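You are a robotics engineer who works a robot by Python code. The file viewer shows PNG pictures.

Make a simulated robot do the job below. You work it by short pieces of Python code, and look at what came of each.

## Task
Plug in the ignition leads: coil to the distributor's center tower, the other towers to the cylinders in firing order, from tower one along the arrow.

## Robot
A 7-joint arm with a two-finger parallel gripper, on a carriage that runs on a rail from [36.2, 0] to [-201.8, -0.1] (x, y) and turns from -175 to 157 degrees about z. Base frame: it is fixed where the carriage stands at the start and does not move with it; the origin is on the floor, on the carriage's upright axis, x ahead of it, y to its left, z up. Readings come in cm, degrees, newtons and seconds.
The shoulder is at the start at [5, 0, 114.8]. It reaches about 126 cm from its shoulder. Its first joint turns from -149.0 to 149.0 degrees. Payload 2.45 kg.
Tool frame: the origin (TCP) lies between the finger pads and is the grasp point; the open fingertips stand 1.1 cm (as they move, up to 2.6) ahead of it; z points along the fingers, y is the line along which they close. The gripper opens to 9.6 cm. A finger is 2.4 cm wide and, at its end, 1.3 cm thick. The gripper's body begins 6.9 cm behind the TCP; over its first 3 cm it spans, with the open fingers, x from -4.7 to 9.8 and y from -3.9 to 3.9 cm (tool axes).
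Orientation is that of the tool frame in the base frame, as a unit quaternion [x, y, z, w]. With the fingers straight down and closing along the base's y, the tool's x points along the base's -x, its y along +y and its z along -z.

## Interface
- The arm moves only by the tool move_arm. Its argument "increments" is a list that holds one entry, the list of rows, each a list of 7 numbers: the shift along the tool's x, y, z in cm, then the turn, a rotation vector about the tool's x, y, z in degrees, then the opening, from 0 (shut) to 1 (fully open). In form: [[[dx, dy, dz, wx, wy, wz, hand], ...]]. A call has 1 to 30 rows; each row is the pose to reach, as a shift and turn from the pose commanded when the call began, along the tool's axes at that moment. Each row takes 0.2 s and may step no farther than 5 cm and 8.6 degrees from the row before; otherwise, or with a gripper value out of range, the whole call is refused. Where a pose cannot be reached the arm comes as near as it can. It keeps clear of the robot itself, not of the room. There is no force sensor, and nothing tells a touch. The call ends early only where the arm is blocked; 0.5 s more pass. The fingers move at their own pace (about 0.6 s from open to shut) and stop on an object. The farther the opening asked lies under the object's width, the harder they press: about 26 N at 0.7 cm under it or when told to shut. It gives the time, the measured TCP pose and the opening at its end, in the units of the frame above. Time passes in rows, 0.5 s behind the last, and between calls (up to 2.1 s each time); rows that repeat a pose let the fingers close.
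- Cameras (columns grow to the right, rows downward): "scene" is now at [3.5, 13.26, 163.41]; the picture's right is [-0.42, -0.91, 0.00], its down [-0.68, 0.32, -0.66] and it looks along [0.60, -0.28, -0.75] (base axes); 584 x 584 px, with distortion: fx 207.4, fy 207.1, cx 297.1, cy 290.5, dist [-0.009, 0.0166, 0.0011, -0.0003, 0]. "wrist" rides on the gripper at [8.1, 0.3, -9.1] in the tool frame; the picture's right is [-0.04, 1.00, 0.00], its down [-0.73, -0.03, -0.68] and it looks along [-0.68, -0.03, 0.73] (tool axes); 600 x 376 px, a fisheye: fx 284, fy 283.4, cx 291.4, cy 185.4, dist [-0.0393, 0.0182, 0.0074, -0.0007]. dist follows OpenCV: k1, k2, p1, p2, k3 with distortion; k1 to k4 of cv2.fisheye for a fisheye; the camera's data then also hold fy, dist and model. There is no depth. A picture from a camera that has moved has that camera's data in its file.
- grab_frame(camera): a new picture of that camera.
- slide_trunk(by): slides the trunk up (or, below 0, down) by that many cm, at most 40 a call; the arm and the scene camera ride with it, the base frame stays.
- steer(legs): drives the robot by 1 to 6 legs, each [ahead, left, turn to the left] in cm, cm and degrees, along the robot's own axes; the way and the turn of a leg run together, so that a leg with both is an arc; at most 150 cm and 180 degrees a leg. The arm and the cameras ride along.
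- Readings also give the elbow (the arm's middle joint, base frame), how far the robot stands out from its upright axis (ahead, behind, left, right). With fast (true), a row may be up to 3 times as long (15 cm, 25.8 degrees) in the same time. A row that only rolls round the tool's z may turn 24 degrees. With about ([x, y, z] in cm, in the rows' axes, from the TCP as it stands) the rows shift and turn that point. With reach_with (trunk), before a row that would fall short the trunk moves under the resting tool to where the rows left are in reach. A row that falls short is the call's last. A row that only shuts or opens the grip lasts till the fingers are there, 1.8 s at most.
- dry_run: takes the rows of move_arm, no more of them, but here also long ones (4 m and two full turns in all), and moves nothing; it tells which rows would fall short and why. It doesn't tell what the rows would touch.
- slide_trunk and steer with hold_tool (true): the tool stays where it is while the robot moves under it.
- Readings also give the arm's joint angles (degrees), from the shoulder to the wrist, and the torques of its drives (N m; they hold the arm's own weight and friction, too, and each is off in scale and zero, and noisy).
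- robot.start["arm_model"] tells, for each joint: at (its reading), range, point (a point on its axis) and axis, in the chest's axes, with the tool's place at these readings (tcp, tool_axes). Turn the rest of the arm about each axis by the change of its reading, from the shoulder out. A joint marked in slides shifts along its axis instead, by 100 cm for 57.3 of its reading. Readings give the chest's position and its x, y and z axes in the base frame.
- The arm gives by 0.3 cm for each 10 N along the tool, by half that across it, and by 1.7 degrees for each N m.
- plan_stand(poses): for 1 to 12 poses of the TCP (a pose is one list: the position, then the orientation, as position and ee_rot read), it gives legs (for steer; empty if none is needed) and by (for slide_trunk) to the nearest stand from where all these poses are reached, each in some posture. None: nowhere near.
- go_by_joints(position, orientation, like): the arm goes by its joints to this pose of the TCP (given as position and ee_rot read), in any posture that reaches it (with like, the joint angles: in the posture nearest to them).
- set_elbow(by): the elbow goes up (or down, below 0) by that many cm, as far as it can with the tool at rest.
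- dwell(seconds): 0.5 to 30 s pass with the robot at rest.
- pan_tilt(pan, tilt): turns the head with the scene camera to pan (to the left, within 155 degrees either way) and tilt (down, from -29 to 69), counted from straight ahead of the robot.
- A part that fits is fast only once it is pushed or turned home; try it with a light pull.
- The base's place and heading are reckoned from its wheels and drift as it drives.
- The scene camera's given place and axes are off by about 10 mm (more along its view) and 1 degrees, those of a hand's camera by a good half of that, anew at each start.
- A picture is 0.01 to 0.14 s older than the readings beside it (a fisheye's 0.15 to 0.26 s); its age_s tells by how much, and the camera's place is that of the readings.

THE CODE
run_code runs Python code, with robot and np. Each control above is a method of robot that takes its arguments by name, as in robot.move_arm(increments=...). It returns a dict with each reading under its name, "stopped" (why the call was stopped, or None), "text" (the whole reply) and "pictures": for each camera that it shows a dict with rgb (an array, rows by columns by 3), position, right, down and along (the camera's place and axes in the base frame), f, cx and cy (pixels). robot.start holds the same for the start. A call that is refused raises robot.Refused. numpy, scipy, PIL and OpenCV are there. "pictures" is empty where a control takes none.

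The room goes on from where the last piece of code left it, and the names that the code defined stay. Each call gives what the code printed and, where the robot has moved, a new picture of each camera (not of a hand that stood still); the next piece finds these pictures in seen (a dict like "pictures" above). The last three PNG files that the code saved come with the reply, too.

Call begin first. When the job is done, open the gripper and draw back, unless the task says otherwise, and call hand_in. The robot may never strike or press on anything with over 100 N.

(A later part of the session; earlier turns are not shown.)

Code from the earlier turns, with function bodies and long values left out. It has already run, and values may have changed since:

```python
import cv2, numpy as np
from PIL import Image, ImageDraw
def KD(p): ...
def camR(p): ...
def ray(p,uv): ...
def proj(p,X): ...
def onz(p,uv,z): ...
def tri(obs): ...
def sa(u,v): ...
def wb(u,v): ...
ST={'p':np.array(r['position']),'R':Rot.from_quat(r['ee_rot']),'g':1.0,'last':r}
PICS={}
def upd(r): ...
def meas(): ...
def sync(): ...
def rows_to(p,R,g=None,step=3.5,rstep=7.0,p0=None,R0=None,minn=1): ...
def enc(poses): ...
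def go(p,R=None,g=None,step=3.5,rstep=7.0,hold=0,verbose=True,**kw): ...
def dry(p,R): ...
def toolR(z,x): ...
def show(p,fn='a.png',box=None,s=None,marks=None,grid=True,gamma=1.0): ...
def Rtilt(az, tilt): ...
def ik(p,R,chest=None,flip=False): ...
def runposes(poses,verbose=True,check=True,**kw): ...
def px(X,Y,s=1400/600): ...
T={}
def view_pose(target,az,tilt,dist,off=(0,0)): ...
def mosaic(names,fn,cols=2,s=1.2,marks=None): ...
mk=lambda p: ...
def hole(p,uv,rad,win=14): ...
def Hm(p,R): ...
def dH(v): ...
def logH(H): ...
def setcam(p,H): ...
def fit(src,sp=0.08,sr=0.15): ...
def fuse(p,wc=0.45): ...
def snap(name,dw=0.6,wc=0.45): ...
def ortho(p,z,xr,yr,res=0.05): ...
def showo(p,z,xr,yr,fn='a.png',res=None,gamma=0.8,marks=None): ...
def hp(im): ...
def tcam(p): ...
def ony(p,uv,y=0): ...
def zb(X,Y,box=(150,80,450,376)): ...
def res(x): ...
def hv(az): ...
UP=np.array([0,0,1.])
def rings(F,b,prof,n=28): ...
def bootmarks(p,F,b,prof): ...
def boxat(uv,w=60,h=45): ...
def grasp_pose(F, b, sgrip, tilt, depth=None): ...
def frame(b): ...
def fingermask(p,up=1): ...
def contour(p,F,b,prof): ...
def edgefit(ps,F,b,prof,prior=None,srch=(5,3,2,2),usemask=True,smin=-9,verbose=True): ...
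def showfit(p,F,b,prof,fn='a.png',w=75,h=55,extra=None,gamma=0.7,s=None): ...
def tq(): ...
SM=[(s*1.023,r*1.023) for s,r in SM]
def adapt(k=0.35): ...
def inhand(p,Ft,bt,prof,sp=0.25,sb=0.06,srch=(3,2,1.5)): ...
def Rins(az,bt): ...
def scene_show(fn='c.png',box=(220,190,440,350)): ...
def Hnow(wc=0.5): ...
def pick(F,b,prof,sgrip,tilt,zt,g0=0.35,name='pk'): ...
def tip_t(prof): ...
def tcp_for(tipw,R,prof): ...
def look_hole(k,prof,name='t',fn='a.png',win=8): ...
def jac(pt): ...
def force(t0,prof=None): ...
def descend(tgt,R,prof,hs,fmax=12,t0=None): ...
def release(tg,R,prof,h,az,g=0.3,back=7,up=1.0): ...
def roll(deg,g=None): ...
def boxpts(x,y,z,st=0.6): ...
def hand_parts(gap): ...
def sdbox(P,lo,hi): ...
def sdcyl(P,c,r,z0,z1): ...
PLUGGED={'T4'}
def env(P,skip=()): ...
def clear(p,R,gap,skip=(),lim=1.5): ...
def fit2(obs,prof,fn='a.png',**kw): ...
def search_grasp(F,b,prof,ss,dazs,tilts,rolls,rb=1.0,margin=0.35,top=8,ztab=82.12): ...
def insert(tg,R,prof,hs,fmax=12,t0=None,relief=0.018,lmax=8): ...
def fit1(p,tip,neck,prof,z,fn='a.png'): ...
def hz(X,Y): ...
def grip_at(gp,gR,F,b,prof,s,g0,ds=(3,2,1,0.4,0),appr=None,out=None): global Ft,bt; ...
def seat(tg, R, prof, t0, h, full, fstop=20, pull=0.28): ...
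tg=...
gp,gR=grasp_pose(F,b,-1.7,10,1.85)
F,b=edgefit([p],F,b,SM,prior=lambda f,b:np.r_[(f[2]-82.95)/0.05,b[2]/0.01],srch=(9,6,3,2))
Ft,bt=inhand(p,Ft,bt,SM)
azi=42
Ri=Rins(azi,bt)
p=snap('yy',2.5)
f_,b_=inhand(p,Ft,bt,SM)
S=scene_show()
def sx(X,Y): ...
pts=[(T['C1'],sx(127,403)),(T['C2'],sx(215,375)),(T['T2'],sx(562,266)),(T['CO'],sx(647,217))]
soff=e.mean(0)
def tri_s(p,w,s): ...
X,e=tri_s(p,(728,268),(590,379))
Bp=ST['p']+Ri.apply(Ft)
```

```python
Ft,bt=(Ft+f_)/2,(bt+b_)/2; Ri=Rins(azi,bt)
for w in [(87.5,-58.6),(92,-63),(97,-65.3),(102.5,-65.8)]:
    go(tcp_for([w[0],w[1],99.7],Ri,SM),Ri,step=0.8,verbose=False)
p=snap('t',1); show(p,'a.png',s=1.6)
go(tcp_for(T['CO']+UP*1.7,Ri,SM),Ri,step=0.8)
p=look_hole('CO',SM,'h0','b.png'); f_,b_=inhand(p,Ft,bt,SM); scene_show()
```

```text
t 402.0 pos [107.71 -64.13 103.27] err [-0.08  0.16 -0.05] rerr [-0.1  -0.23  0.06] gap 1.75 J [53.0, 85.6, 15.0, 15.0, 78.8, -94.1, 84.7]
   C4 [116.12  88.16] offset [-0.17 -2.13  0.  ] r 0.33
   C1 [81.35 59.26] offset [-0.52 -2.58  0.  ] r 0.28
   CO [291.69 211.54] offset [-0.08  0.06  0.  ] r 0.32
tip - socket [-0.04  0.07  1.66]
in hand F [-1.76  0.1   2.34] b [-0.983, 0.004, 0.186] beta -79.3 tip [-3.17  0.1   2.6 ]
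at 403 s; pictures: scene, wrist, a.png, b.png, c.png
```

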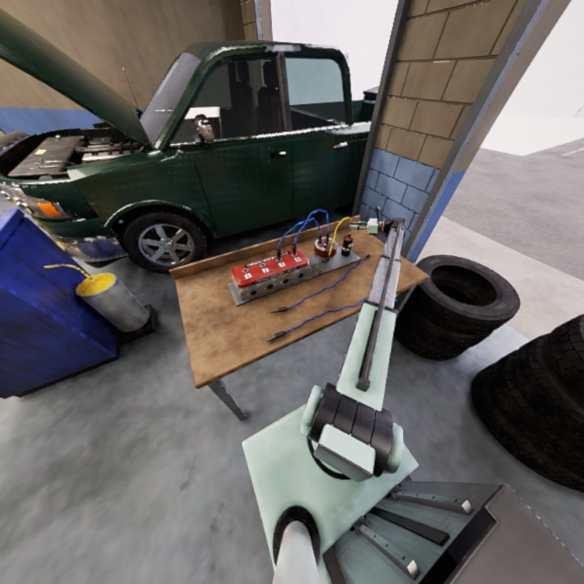

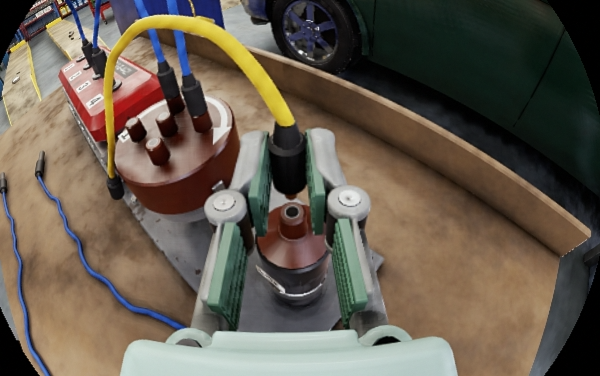

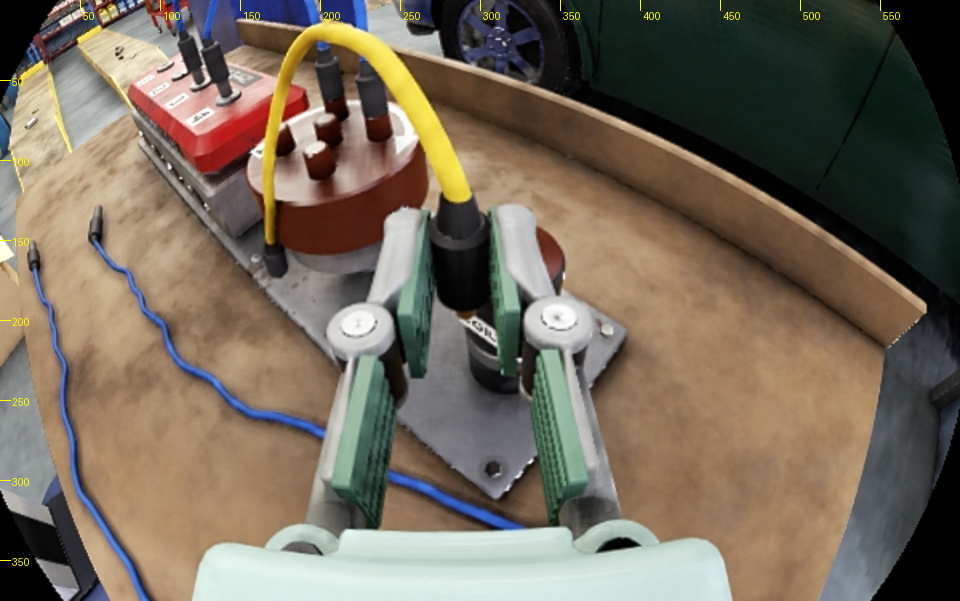

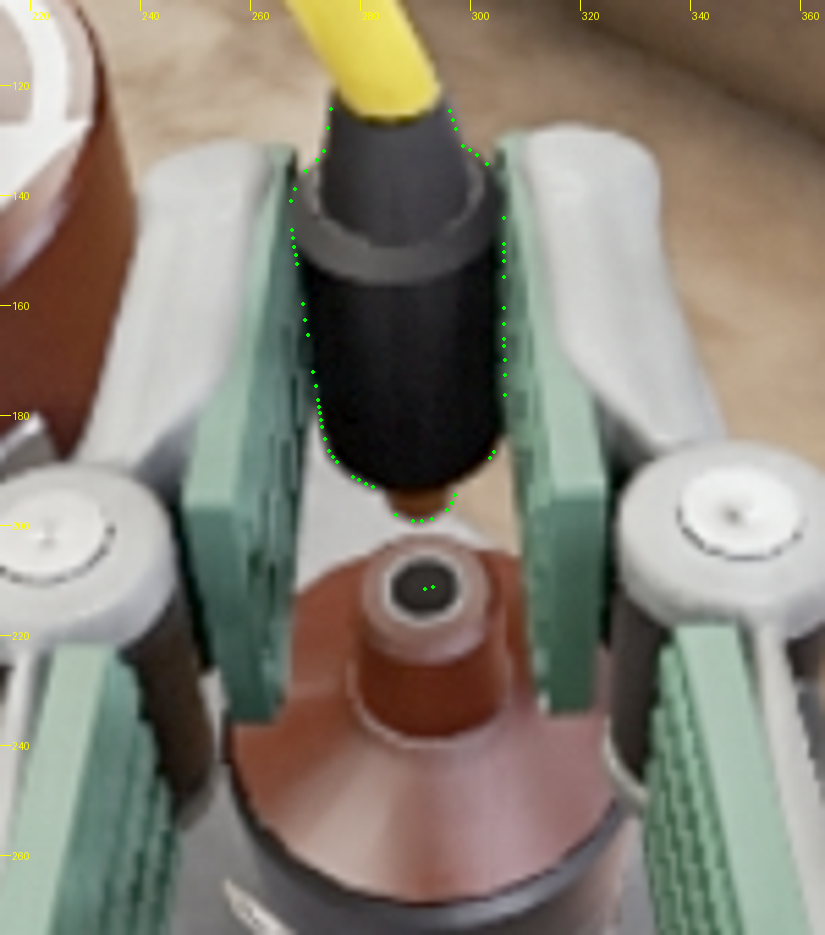

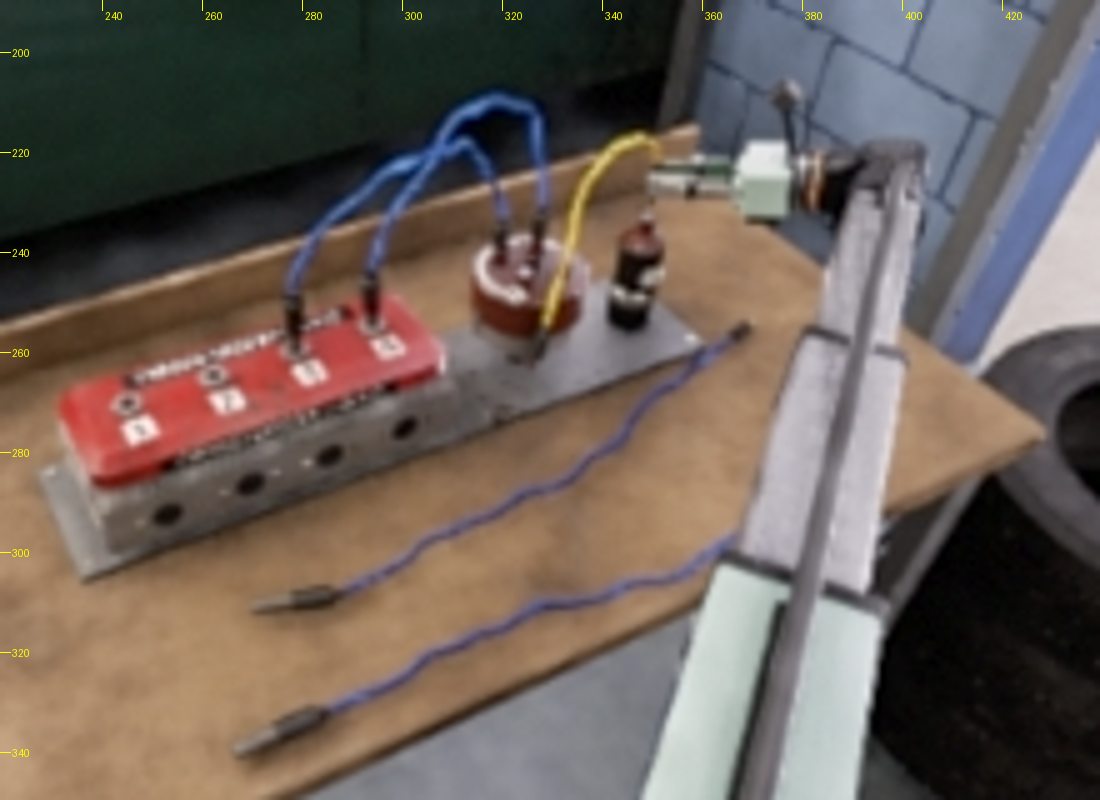

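```python
tg=T['CO']+[-0.08,0.06,0]+0.03*hv(azi)-[-0.04,0.07,0]
tg,t0,h,f=insert(tg,Ri,SM,[0.6,0.25,0,-0.2,-0.4,-0.6,-0.8],fmax=6)
if h==-0.8: tg,d=seat(tg,Ri,SM,t0,h,1.45,pull=0.22)
p=look_hole('CO',SM,'h2','a.png')
```

```text
h  0.60 tip [0.11 0.   0.69] F [0. 0. 0.] rerr [-0.1 -0.2  0.1]
h  0.25 tip [0.04 0.06 0.34] F [-0.6 -0.7  0.5] rerr [-0.1 -0.2  0.1]
h  0.00 tip [0.11 0.07 0.04] F [-0.3 -0.5  0.4] rerr [-0.1 -0.2  0.1]
h -0.20 tip [ 0.02  0.11 -0.24] F [-0.2 -0.8  0.3] rerr [-0.1 -0.2  0.1]
h -0.40 tip [ 0.18  0.07 -0.4 ] F [-0.8 -0.9  1.1] rerr [-0.1 -0.3  0. ]
h -0.60 tip [ 0.1   0.04 -0.39] F [ 0.  -0.9  2.8] rerr [-0.2 -0.2 -0. ]
h -0.80 tip [ 0.09  0.21 -0.7 ] F [ 0.5 -0.9  3. ] rerr [ 0.  -0.3 -0. ]
h -0.97 tip [ 0.12  0.16 -0.83] F [ 0.4 -0.8  3.7] rerr [-0.1 -0.3  0. ]
h -1.14 tip [ 0.23 -0.02 -0.8 ] F [ 0.4 -1.4  6.1] rerr [-0.  -0.5  0. ]
h -1.31 tip [ 0.18  0.15 -1.  ] F [ 1.1 -1.2  8. ] rerr [-0.1 -0.5 -0. ]
h -1.48 tip [ 0.08  0.12 -0.98] F [ 1.2 -1.8 10. ] rerr [ 0.1 -0.7 -0.1]
h -1.65 tip [ 0.02  0.08 -1.17] F [ 0.1 -1.1 11.9] rerr [ 0.2 -0.7 -0. ]
h -1.82 tip [-0.06  0.06 -1.43] F [-0.7 -0.6  9.7] rerr [ 0.1 -0.3  0.1]
h -1.99 tip [-0.07  0.06 -1.47] F [ 1.6 -1.2 11.1] rerr [ 0.2 -0.5 -0.2]
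h -2.16 tip [-0.01  0.12 -1.5 ] F [ 0.6 -1.2 14.7] rerr [ 0.4 -0.8 -0.1]
h -2.33 tip [-0.01  0.11 -1.51] F [ 0.1 -1.4 18.6] rerr [ 0.4 -0.9 -0.1]
h -2.50 tip [-0.    0.12 -1.51] F [ 1.  -1.4 20.4] rerr [ 0.6 -1.   0. ]
depth -1.51 pull:
h -1.81 tip [-0.02  0.14 -1.51] F [ 0.6 -0.8 11.4] rerr [ 0.6 -0.9 -0.1]
h -1.51 tip [-0.03  0.12 -1.51] F [-0.7 -0.   4.6] rerr [ 0.2 -0.2  0.1]
h -1.36 tip [-0.03  0.13 -1.49] F [-1.5  0.5  1.3] rerr [ 0.2 -0.1  0.2]
h -1.24 tip [ 0.03  0.09 -1.36] F [-1.8  2.1 -2.3] rerr [0.1 0.1 0.3]
   C4 [105.87  68.09] offset [0.03 0.11 0.  ] r 0.32
tip - socket [ 0.03 -0.04 -1.32]
at 415 s; pictures: scene, wrist, a.png
```

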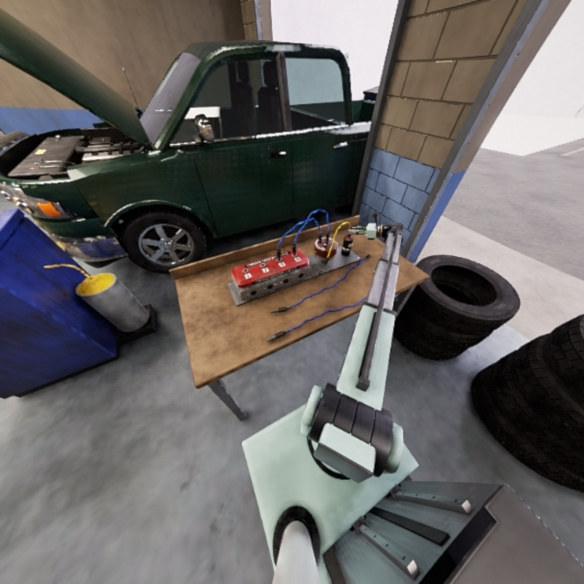

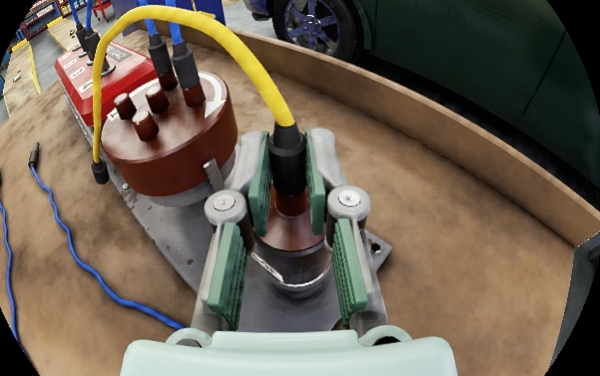

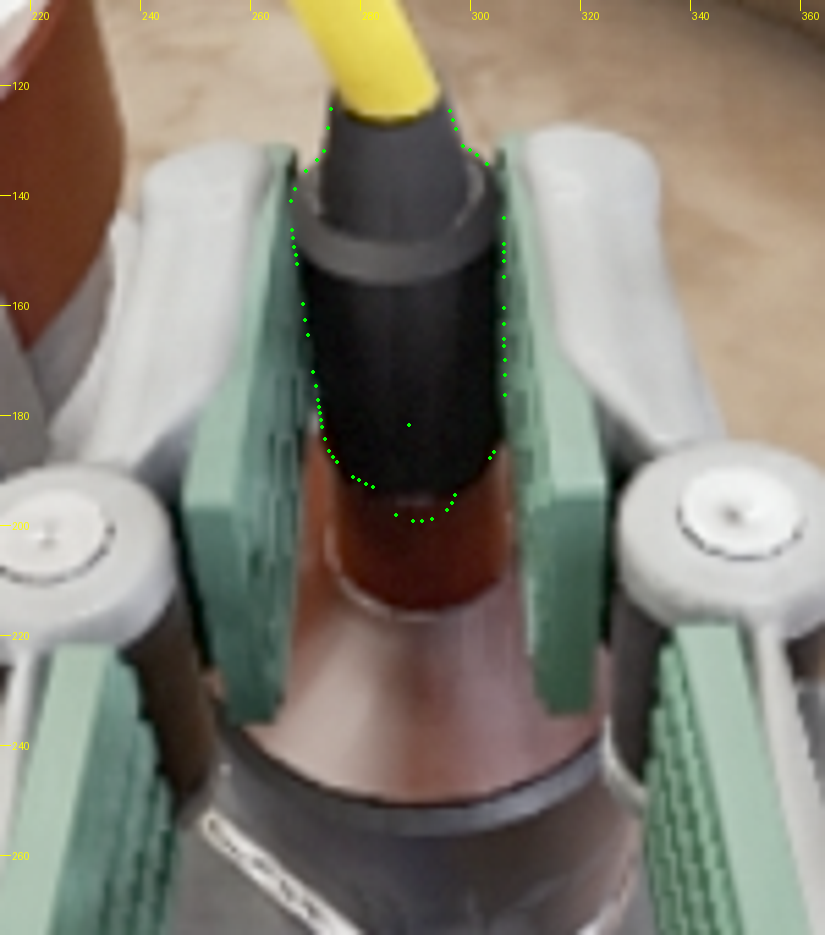

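```python
print(ST['p'],meas()[0],ST['last']['finger_gap'])
insert(tg,Ri,SM,[-1.6,-2.0,-2.3,-2.5],fmax=24,t0=t0,relief=0)
insert(tg,Ri,SM,[-1.8,-1.4],fmax=24,t0=t0,relief=0)
pa=snap('pa')
insert(tg,Ri,SM,[-1.25,-1.15,-1.05],fmax=24,t0=t0,relief=0)
pb=snap('pb'); print(force(t0))
def shift(pa,pb,box):
    x0,y0,x1,y1=box; a=pa['rgb'][y0:y1,x0:x1].astype(np.float32).mean(2); b=pb['rgb'][y0:y1,x0:x1].astype(np.float32).mean(2)
    W=np.eye(2,3,dtype=np.float32); cc,W=cv2.findTransformECC(a,b,W,cv2.MOTION_TRANSLATION,(3,100,1e-5)); return W[:,2],cc
print('coil shift px',shift(pa,pb,(268,200,312,262)),'boot shift',shift(pa,pb,(268,118,306,165)))
A=show(pa,None,box=(245,110,335,270),s=6,gamma=0.6);B=show(pb,None,box=(245,110,335,270),s=6,gamma=0.6)
M=Image.new('RGB',(A.size[0]*2,A.size[1]));M.paste(A,(0,0));M.paste(B,(A.size[0],0));M.save('a.png')
```

```text
[107.83 -64.34 100.38] [107.88 -64.27 100.27] 1.75
h -1.60 tip [ 0.03  0.08 -1.36] F [0.5 1.4 3.1] rerr [ 0.1  0.  -0. ]
h -2.00 tip [ 0.03  0.09 -1.36] F [1.1 0.7 9.7] rerr [ 0.3 -0.5 -0.1]
h -2.30 tip [-0.01  0.1  -1.41] F [ 0.5  0.8 15.2] rerr [ 0.5 -0.8  0. ]
!! far from commanded [-0.07  0.06  1.04]
h -2.50 tip [-0.    0.09 -1.42] F [ 0.4 -0.4 19.2] rerr [ 0.5 -1.1 -0.1]
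h -1.80 tip [-0.    0.09 -1.42] F [-0.3 -0.  10.6] rerr [ 0.4 -0.7 -0.2]
h -1.40 tip [-0.01  0.1  -1.41] F [-1.6  0.9  2. ] rerr [ 0.2 -0.2  0.2]
h -1.25 tip [-0.02  0.08 -1.41] F [-0.7  0.6 -2. ] rerr [-0.1  0.1  0. ]
h -1.15 tip [-0.06  0.01 -1.42] F [-0.4  1.7 -5.8] rerr [-0.1  0.2  0.2]
h -1.05 tip [-0.06  0.   -1.42] F [-1.   1.8 -8.9] rerr [-0.3  0.5  0.1]
[-0.99  2.31 -7.97]
coil shift px (array([0.21, 0.39], dtype=float32), 0.9928563237808558) boot shift (array([-0.02,  0.  ], dtype=float32), 0.9991522088804764)
at 421 s; pictures: scene, wrist, a.png
```

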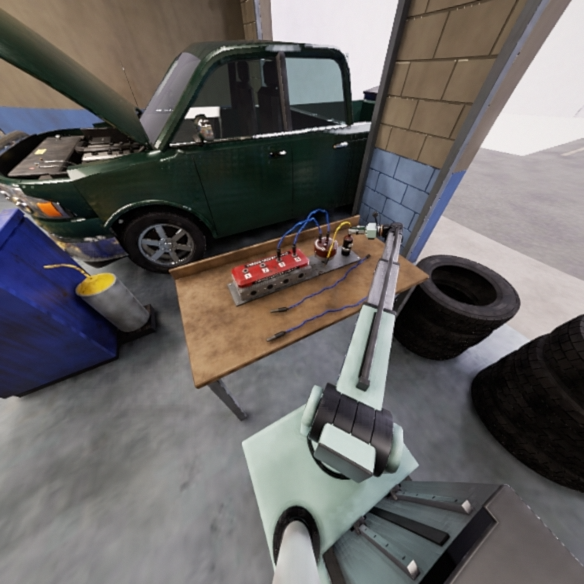

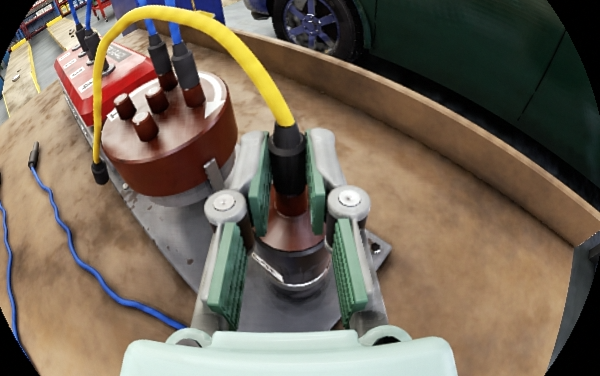

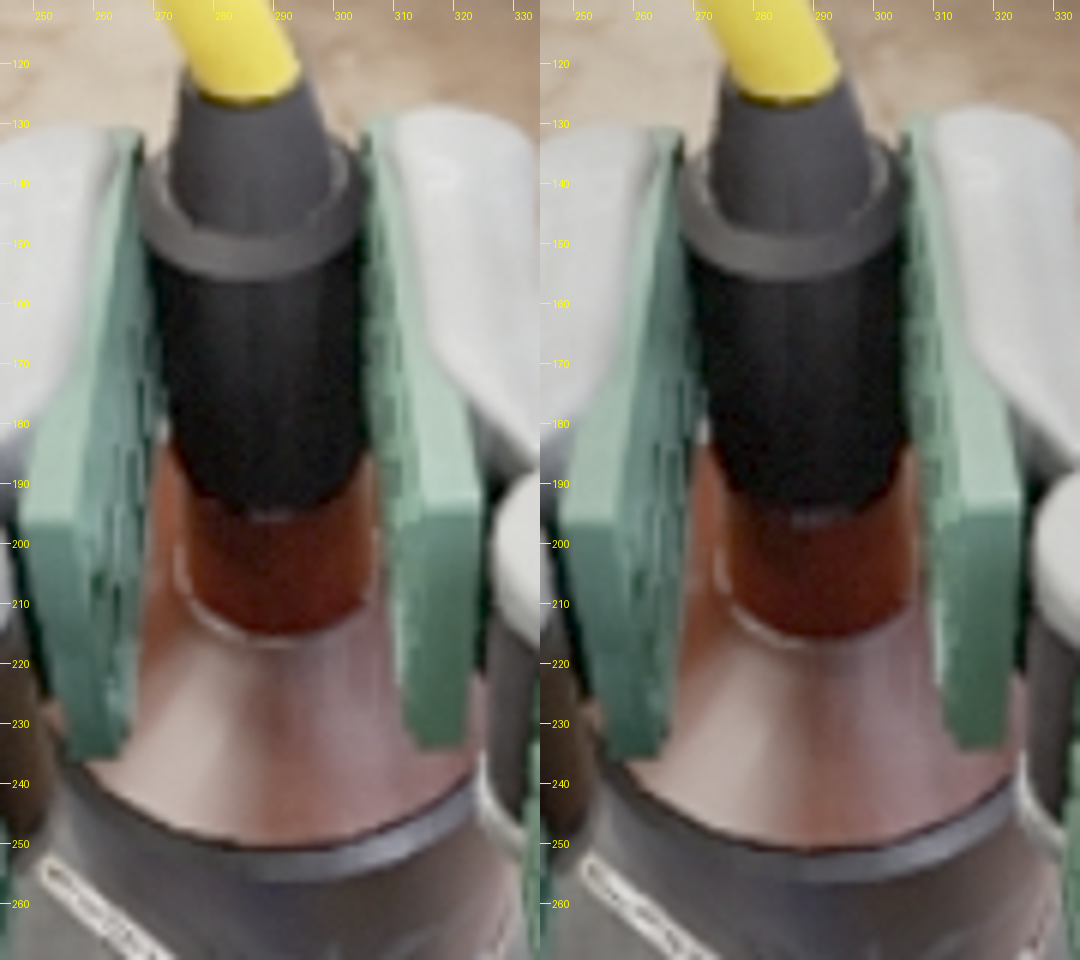

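```python
insert(tg,Ri,SM,[-1.7,-2.1],fmax=24,t0=t0,relief=0)
release(tg,Ri,SM,-1.35,azi,back=12,up=2); PLUGGED.add('CO')
go([90,-66,102],Rtilt(30,70),g=0.45)
go([88,-54,92],Rtilt(25,70))
p=snap('m0'); show(p,'a.png')
go([90,-42,91],Rtilt(0,68))
p=snap('m1'); show(p,'b.png')
```

```text
h -1.70 tip [-0.03  0.11 -1.29] F [0.4 1.5 2.8] rerr [ 0.  -0.1 -0.1]
h -2.10 tip [ 0.13  0.02 -1.37] F [ 0.6 -0.3 10.6] rerr [ 0.2 -0.6 -0.1]
t 426.5 pos [ 99.07 -72.41 102.21] err [ 0.16 -0.04 -0.06] rerr [0.08 0.01 0.11] gap 2.84 J [59.8, 85.1, 15.6, 15.6, 78.0, -100.9, 83.0]
t 428.0 pos [ 90.15 -66.16 102.01] err [ 0.15 -0.16  0.01] rerr [ 0.19 -0.13  0.11] gap 4.3 J [62.5, 86.4, 11.5, 11.5, 69.9, -91.4, 85.8]
t 429.5 pos [ 88.17 -54.02  91.95] err [ 0.17 -0.02 -0.05] rerr [-0.09 -0.17  0.15] gap 4.3 J [59.5, 78.0, 8.1, 8.1, 71.3, -81.0, 80.2]
t 431.6 pos [ 90.07 -42.08  90.9 ] err [ 0.07 -0.08 -0.1 ] rerr [-0.16  0.17  0.03] gap 4.3 J [48.6, 74.4, 3.5, 3.5, 74.0, -46.4, 89.1]
at 432 s; pictures: scene, wrist, a.png, b.png
```

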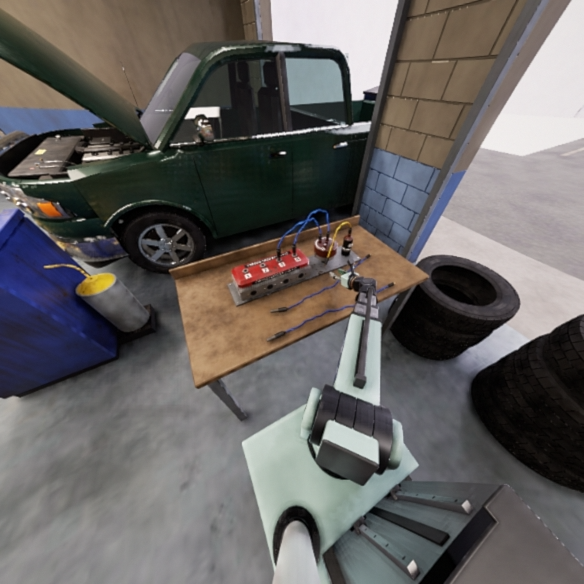

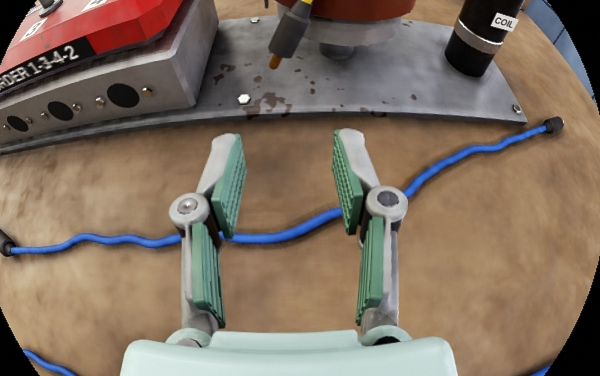

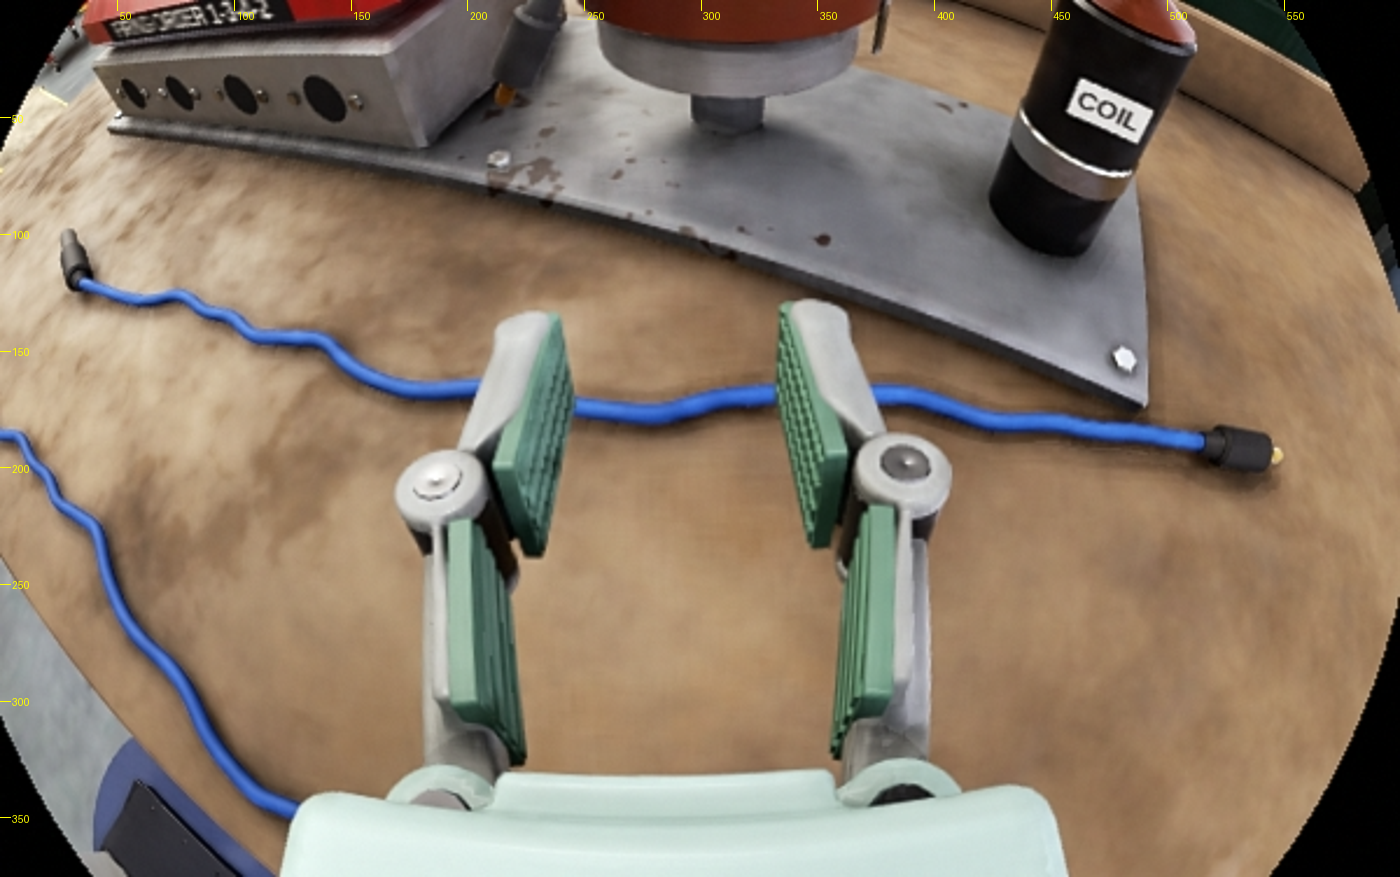

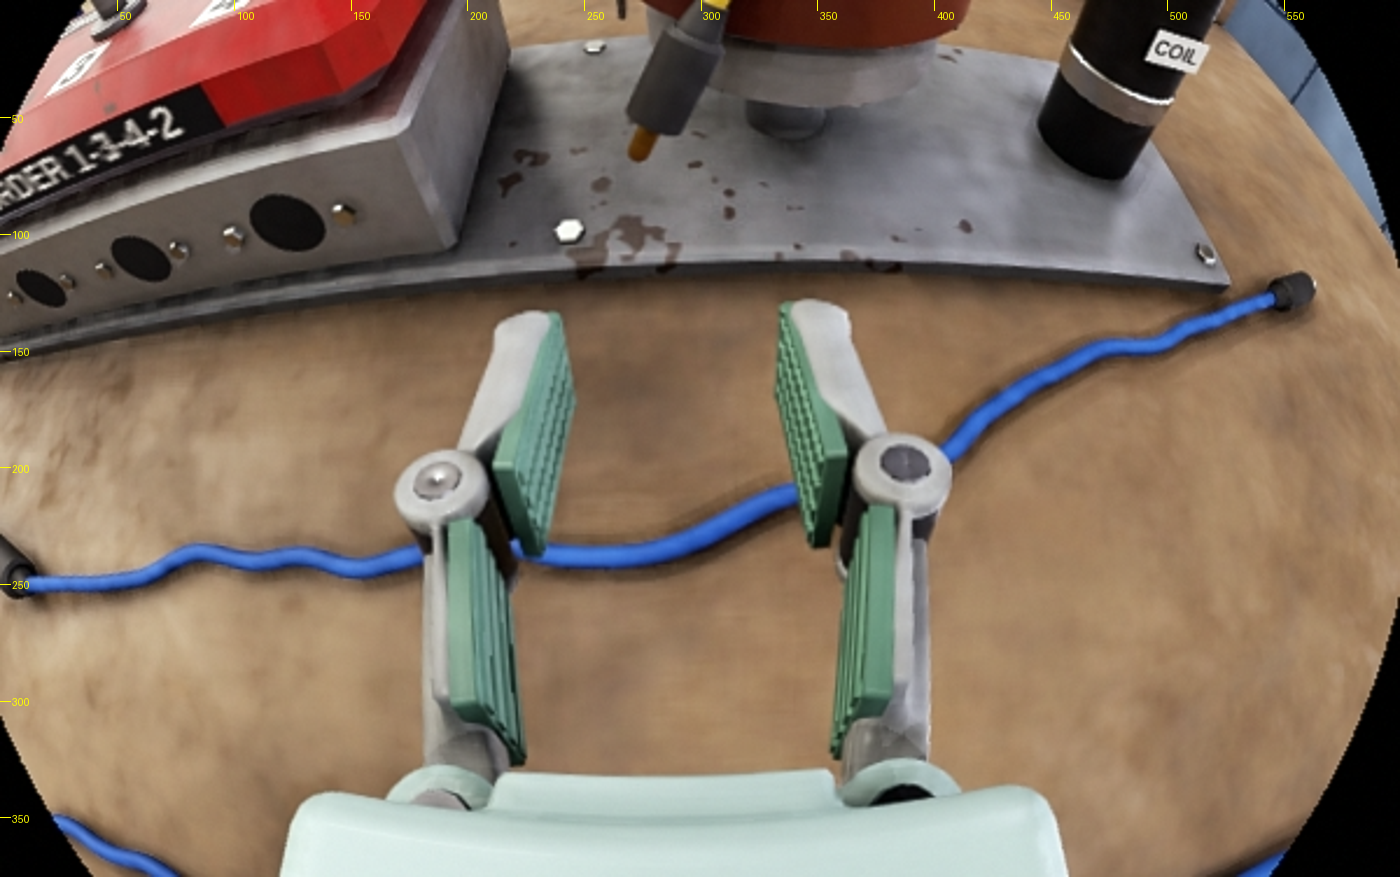

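```python
tip,e=tri([(PICS['m0'],px(502,103)),(PICS['m1'],px(636,158))]); print(tip,e)
go([95,-39,92],Rtilt(-8,72))
p=snap('m2'); show(p,'a.png',box=(180,0,420,150))
go([94,-49,93],Rtilt(20,75))
p=snap('m3'); show(p,'b.png',box=(120,0,360,150))
```

```text
[100.32 -41.07  88.55] [array([ 0. , -0.1]), array([0. , 0.2])]
t 433.2 pos [ 94.91 -38.91  92.07] err [-0.09  0.09  0.07] rerr [-0.03 -0.06  0.04] gap 4.3 J [40.9, 73.7, 3.3, 3.3, 82.0, -31.5, 88.0]
t 435.4 pos [ 94.07 -48.93  92.99] err [ 0.07  0.07 -0.01] rerr [-0.12  0.24 -0.04] gap 4.3 J [53.5, 77.0, 7.3, 7.3, 78.1, -70.9, 81.2]
at 436 s; pictures: scene, wrist, a.png, b.png
```

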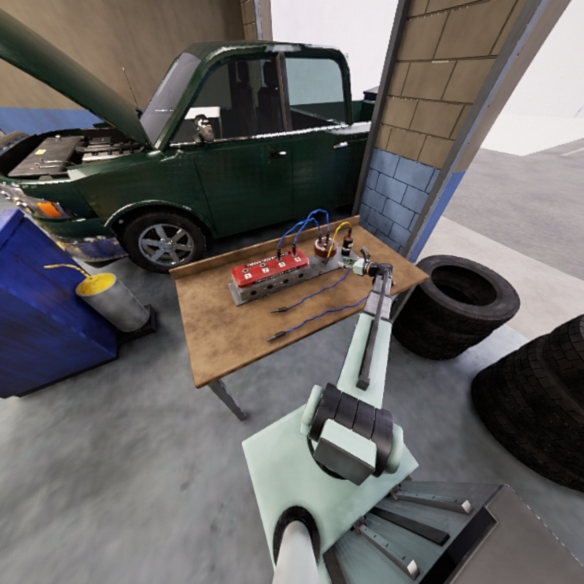

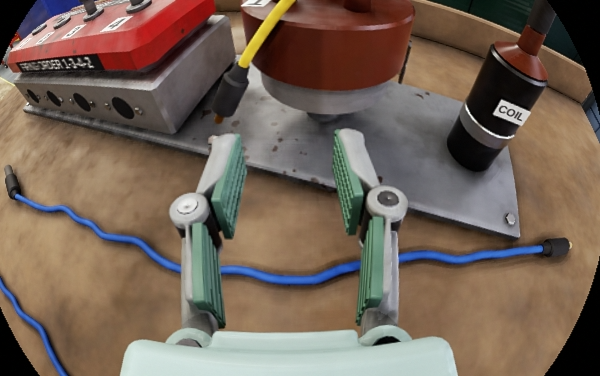

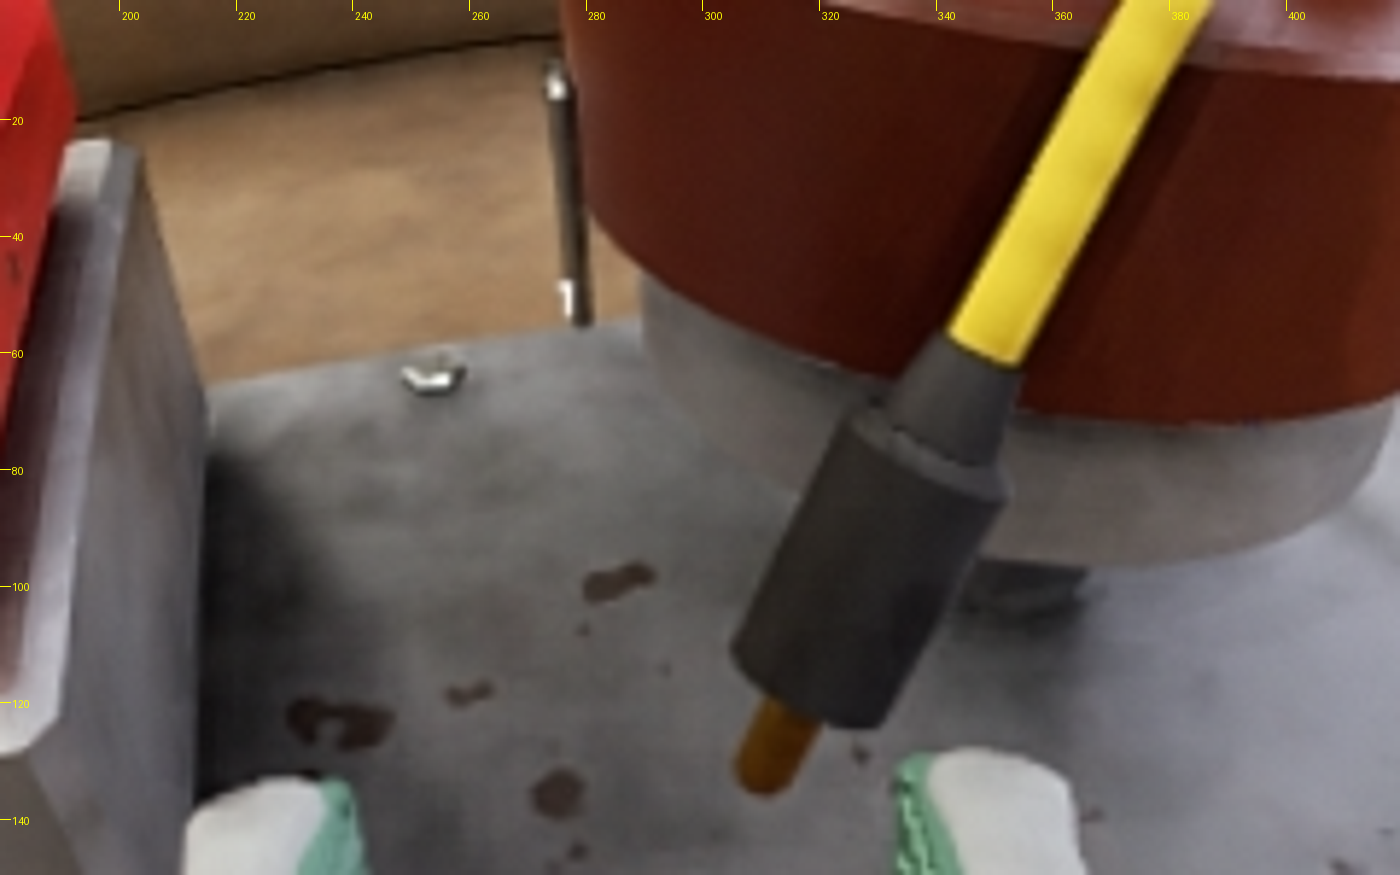

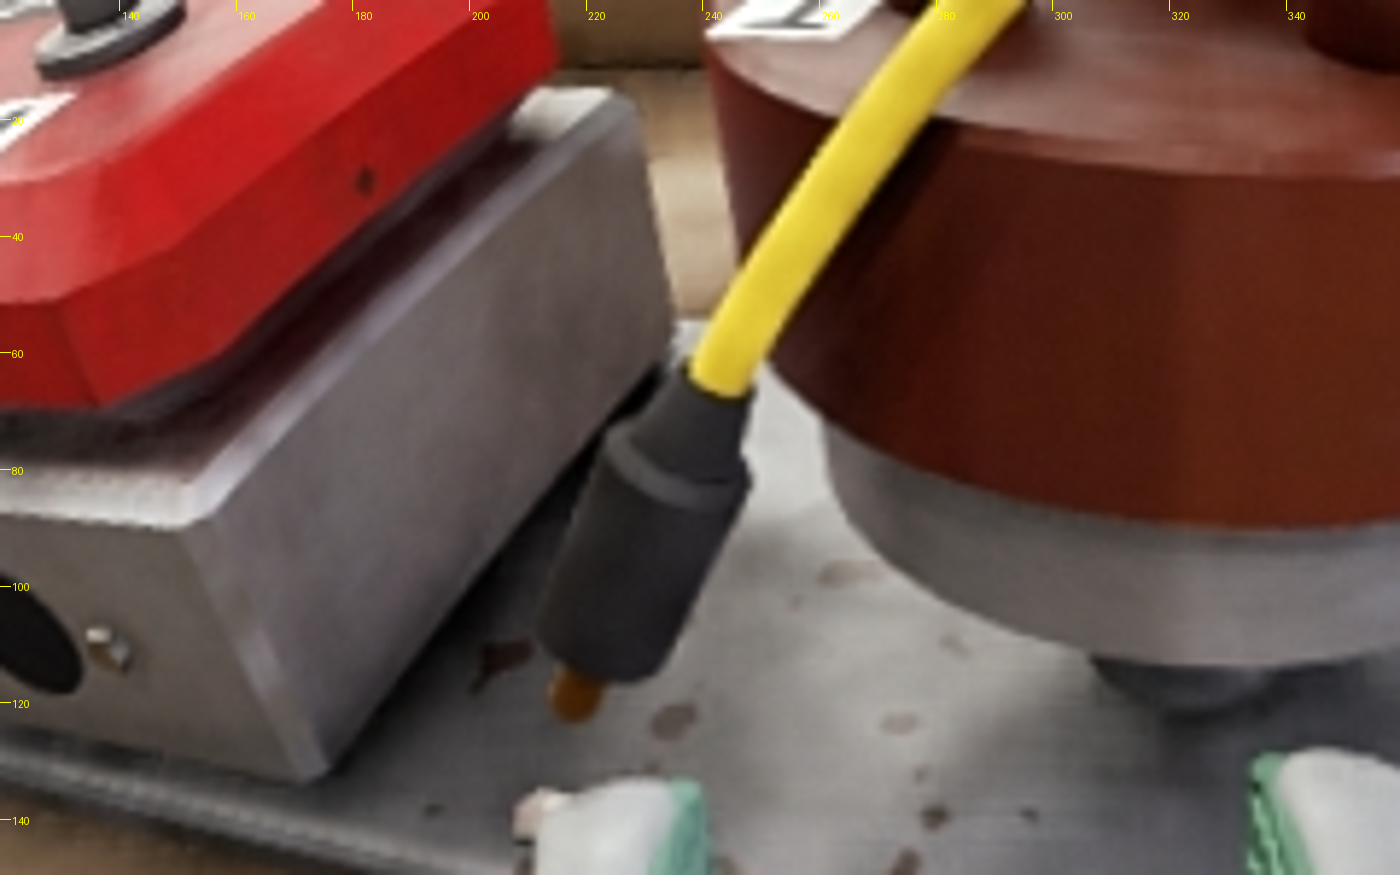

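```python
def zc(X,Y,x0,y0=0,s=1400/240): return ((x0+X/s)*1400/600,(y0+Y/s)*1400/600)
F,b=fit2([('m2',zc(760,785,180),zc(985,345,180)),('m3',zc(572,708,120),zc(722,372,120))],SM,srch=(4,3,2,2))
def air_grasp(F,b,s,az,beta,depth=1.6):
    h=hv(az); n=h-b*(h@b); n/=np.linalg.norm(n); t=np.radians(90+beta)
    R=toolR(n*np.cos(t)+b*np.sin(t),-b); return F+b*s-R.apply([0,0,depth]),R
for az in (-20,-10,0,10,20,30):
    gp,gR=air_grasp(F,b,-1.7,az,-78); print(az,gp,gR.apply([0,0,1]),clear(gp,gR,3.4,lim=2),ik(gp,gR))
```

```text
[100.24 -41.1   88.73] [101.51 -43.5   93.39] [array([-0.1, -0.7]), array([-0.1,  0.5])] [array([-0.1, -0.5]), array([-0.1,  0.5])] 5.393665932017041
fit F [100.58 -41.69  89.9 ] b [-0.208, 0.439, -0.874] medres px 0.31 n 193
az 115.39931358981941 el -60.93073588786942
-20 [ 99.56 -42.26  92.18] [ 0.86 -0.11 -0.5 ] [(1.3, 'tip', 'dist')] (array([ 39.8,  79.3,   5. ,   5. ,  53.1, -35.9, 139.9]), True)
-10 [ 99.5  -42.5   92.07] [ 0.9   0.04 -0.43] [(0.94, 'tip', 'dist')] (array([ 42.7,  78.3,   5.5,   5.5,  65.3, -44.8, 126.6]), True)
0 [ 99.48 -42.73  91.96] [ 0.91  0.18 -0.36] [(0.5, 'tip', 'dist')] (array([ 45. ,  77.3,   6.2,   6.2,  72.7, -54.2, 118.2]), True)
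10 [ 99.5  -42.94  91.85] [ 0.9   0.32 -0.29] [(0.13, 'tip', 'dist')] (array([ 46.7,  76.4,   7. ,   7. ,  77.5, -63.6, 112.6]), True)
20 [ 99.55 -43.15  91.74] [ 0.87  0.45 -0.22] [(-0.15, 'tip', 'dist')] (array([ 47.9,  75.6,   7.9,   7.9,  80.9, -72.6, 108.5]), True)
30 [ 99.64 -43.34  91.62] [ 0.81  0.56 -0.15] [(-0.35, 'tip', 'dist')] (array([ 48.5,  75. ,   8.8,   8.8,  83.4, -81.4, 105.3]), True)
at 436 s; pictures: a.png
```

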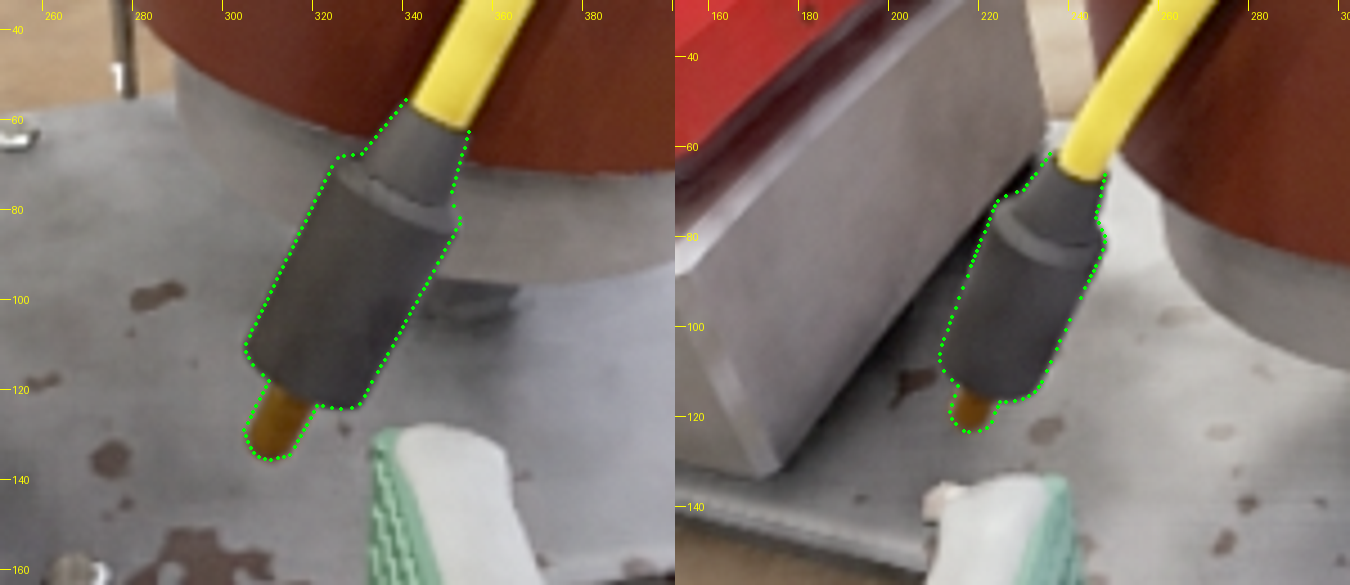

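```python
gp,gR=air_grasp(F,b,-1.75,-7,-79,depth=1.85); z=gR.apply([0,0,1]); print(clear(gp,gR,3.4,lim=2),ik(gp,gR))
go(gp-z*7,gR,g=0.36,step=2,rstep=5)
if grip_at(gp,gR,F,b,SM,-1.75,0.36):
    go(gp+[-3,0,1.5],step=1)
    p=snap('t'); f_,b_=inhand(p,Ft,bt,SM,sp=0.3,sb=0.08,srch=(4,3,2)); showfit(tcam(p),f_,b_,SM,'b.png',s=5,h=70)
```

```text
[(1.02, 'tip', 'dist')] (array([ 43.6,  77.7,   5.6,   5.6,  69.3, -47.1, 122.6]), True)
t 438.1 pos [ 92.88 -43.12  94.96] err [0.02 0.01 0.01] rerr [-0.12 -0.29 -0.06] gap 3.45 J [48.1, 79.3, 4.3, 4.3, 68.7, -51.7, 122.2]
3 [0. 0. 0.] [0.08 0.05 0.11]
2 [-0.1  0.2 -0.3] [-0.03 -0.07 -0.03]
1 [ 0.1  0.1 -0.2] [-0.06 -0.19 -0.04]
0.4 [-0.2  0.4 -0.3] [ 0.02 -0.03 -0.08]
0 [ 0.5  0.4 -0.8] [ 0.03 -0.    0.03]
fit F [100.56 -41.68  89.89] b [-0.198, 0.448, -0.872] medres px 0.12 n 123
t 444.1 pos [ 99.29 -42.61  92.18] err [ 0.03 -0.01  0.02] rerr [ 0.29  0.22 -0.12] gap 1.79 J [43.5, 77.7, 5.7, 5.7, 69.0, -47.1, 122.9]
pred [-1.76  0.08  2.17] [-0.98  0.    0.2 ]
t 445.4 pos [ 96.32 -42.56  93.78] err [0.06 0.04 0.12] rerr [ 0.18  0.3  -0.16] gap 1.79 J [45.4, 78.7, 5.0, 5.0, 68.3, -49.2, 123.3]
in hand F [-1.74  0.12  2.19] b [-0.98, 0.013, 0.2] beta -78.5 tip [-3.14  0.13  2.48]
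at 446 s; pictures: scene, wrist, a.png, b.png
```

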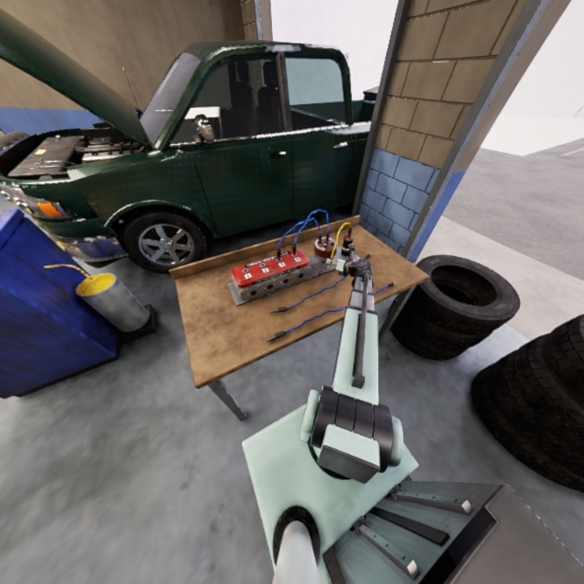

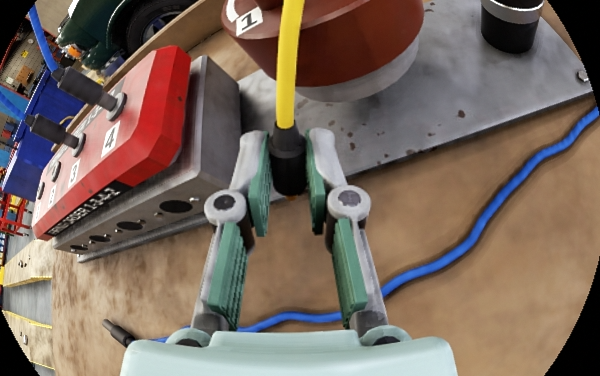

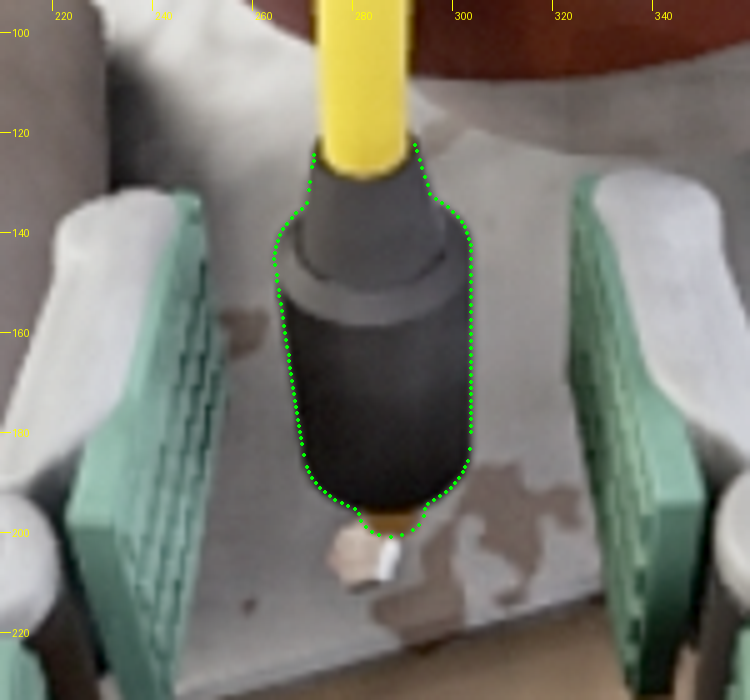

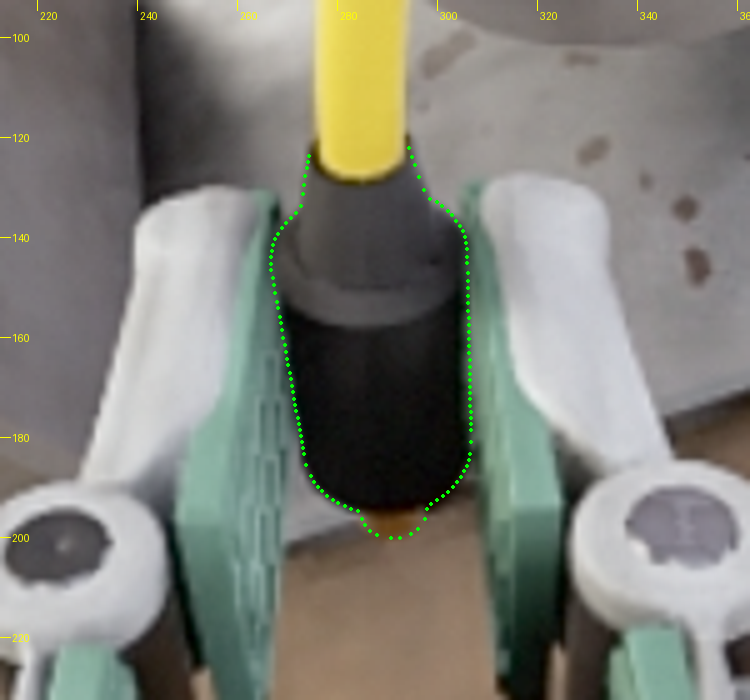

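```python
Ft,bt=(Ft+f_)/2,(bt+b_)/2; bt/=np.linalg.norm(bt)
azi=0; Ri=Rins(azi,bt); pp=tcp_for(T['TC']-UP*1.5,Ri,SM); print(clear(pp,Ri,1.8,lim=1.2),clear(pp,Ri,2.7,lim=1.0),ik(pp,Ri))
go([96,-46,103],Ri,step=1.5,rstep=4)
p=snap('t'); f_,b_=inhand(p,Ft,bt,SM)
Ft,bt=(Ft+f_)/2,(bt+b_)/2; Ri=Rins(azi,bt)
go(tcp_for(T['TC']+UP*1.7-hv(azi)*5,Ri,SM),Ri,step=1.5)
go(tcp_for(T['TC']+UP*1.7-hv(azi)*0.15,Ri,SM),Ri,step=1.0)
p=look_hole('TC',SM,'h0'); f_,b_=inhand(p,Ft,bt,SM); scene_show()
```

```text
[(0.38, 'tip', 'TC'), (0.66, 'tip', 'T3boot'), (0.69, 'tip', 'T4boot'), (0.83, 'tip', 'T1'), (0.83, 'tip', 'T2'), (1.06, 'knuckle', 'T2'), (1.09, 'knuckle', 'T1')] [(0.58, 'tip', 'TC'), (0.63, 'tip', 'T4boot'), (0.65, 'tip', 'T3boot'), (0.8, 'tip', 'T2'), (0.83, 'tip', 'T1')] (array([ 41.4,  81.7,   7.4,   7.4,  82. , -40.9,  91. ]), True)
t 448.3 pos [ 96.03 -45.93 102.96] err [ 0.03  0.07 -0.04] rerr [-0.13 -0.03 -0.11] gap 1.79 J [47.6, 83.1, 4.7, 4.7, 80.9, -47.2, 91.3]
in hand F [-1.75  0.09  2.15] b [-0.988, -0.008, 0.152] beta -81.3 tip [-3.16  0.08  2.37]
t 450.3 pos [102.51 -46.92 103.21] err [ 0.01  0.01 -0.05] rerr [-0.2   0.29  0.1 ] gap 1.79 J [44.1, 83.4, 6.2, 6.2, 82.0, -43.8, 91.0]
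t 451.9 pos [107.4  -46.9  103.26] err [ 0.05  0.03 -0.  ] rerr [-0.21  0.2  -0.06] gap 1.79 J [41.4, 83.8, 7.2, 7.2, 81.5, -41.1, 92.1]
   T1 [252.02 253.6 ] offset [-0.23 -0.23  0.  ] r 0.14
   TC [292.11 212.54] offset [-0.09 -0.    0.  ] r 0.34
   C4 [ 72.04 227.67] offset [0.01 0.07 0.  ] r 0.51
   C3 [ 21.51 224.53] offset [-0.03  0.19  0.  ] r 0.51
tip - socket [-0.14  0.01  1.68]
in hand F [-1.72  0.09  2.18] b [-0.979, -0.006, 0.202] beta -78.4 tip [-3.13  0.08  2.47]
at 453 s; pictures: scene, wrist, a.png, c.png
```

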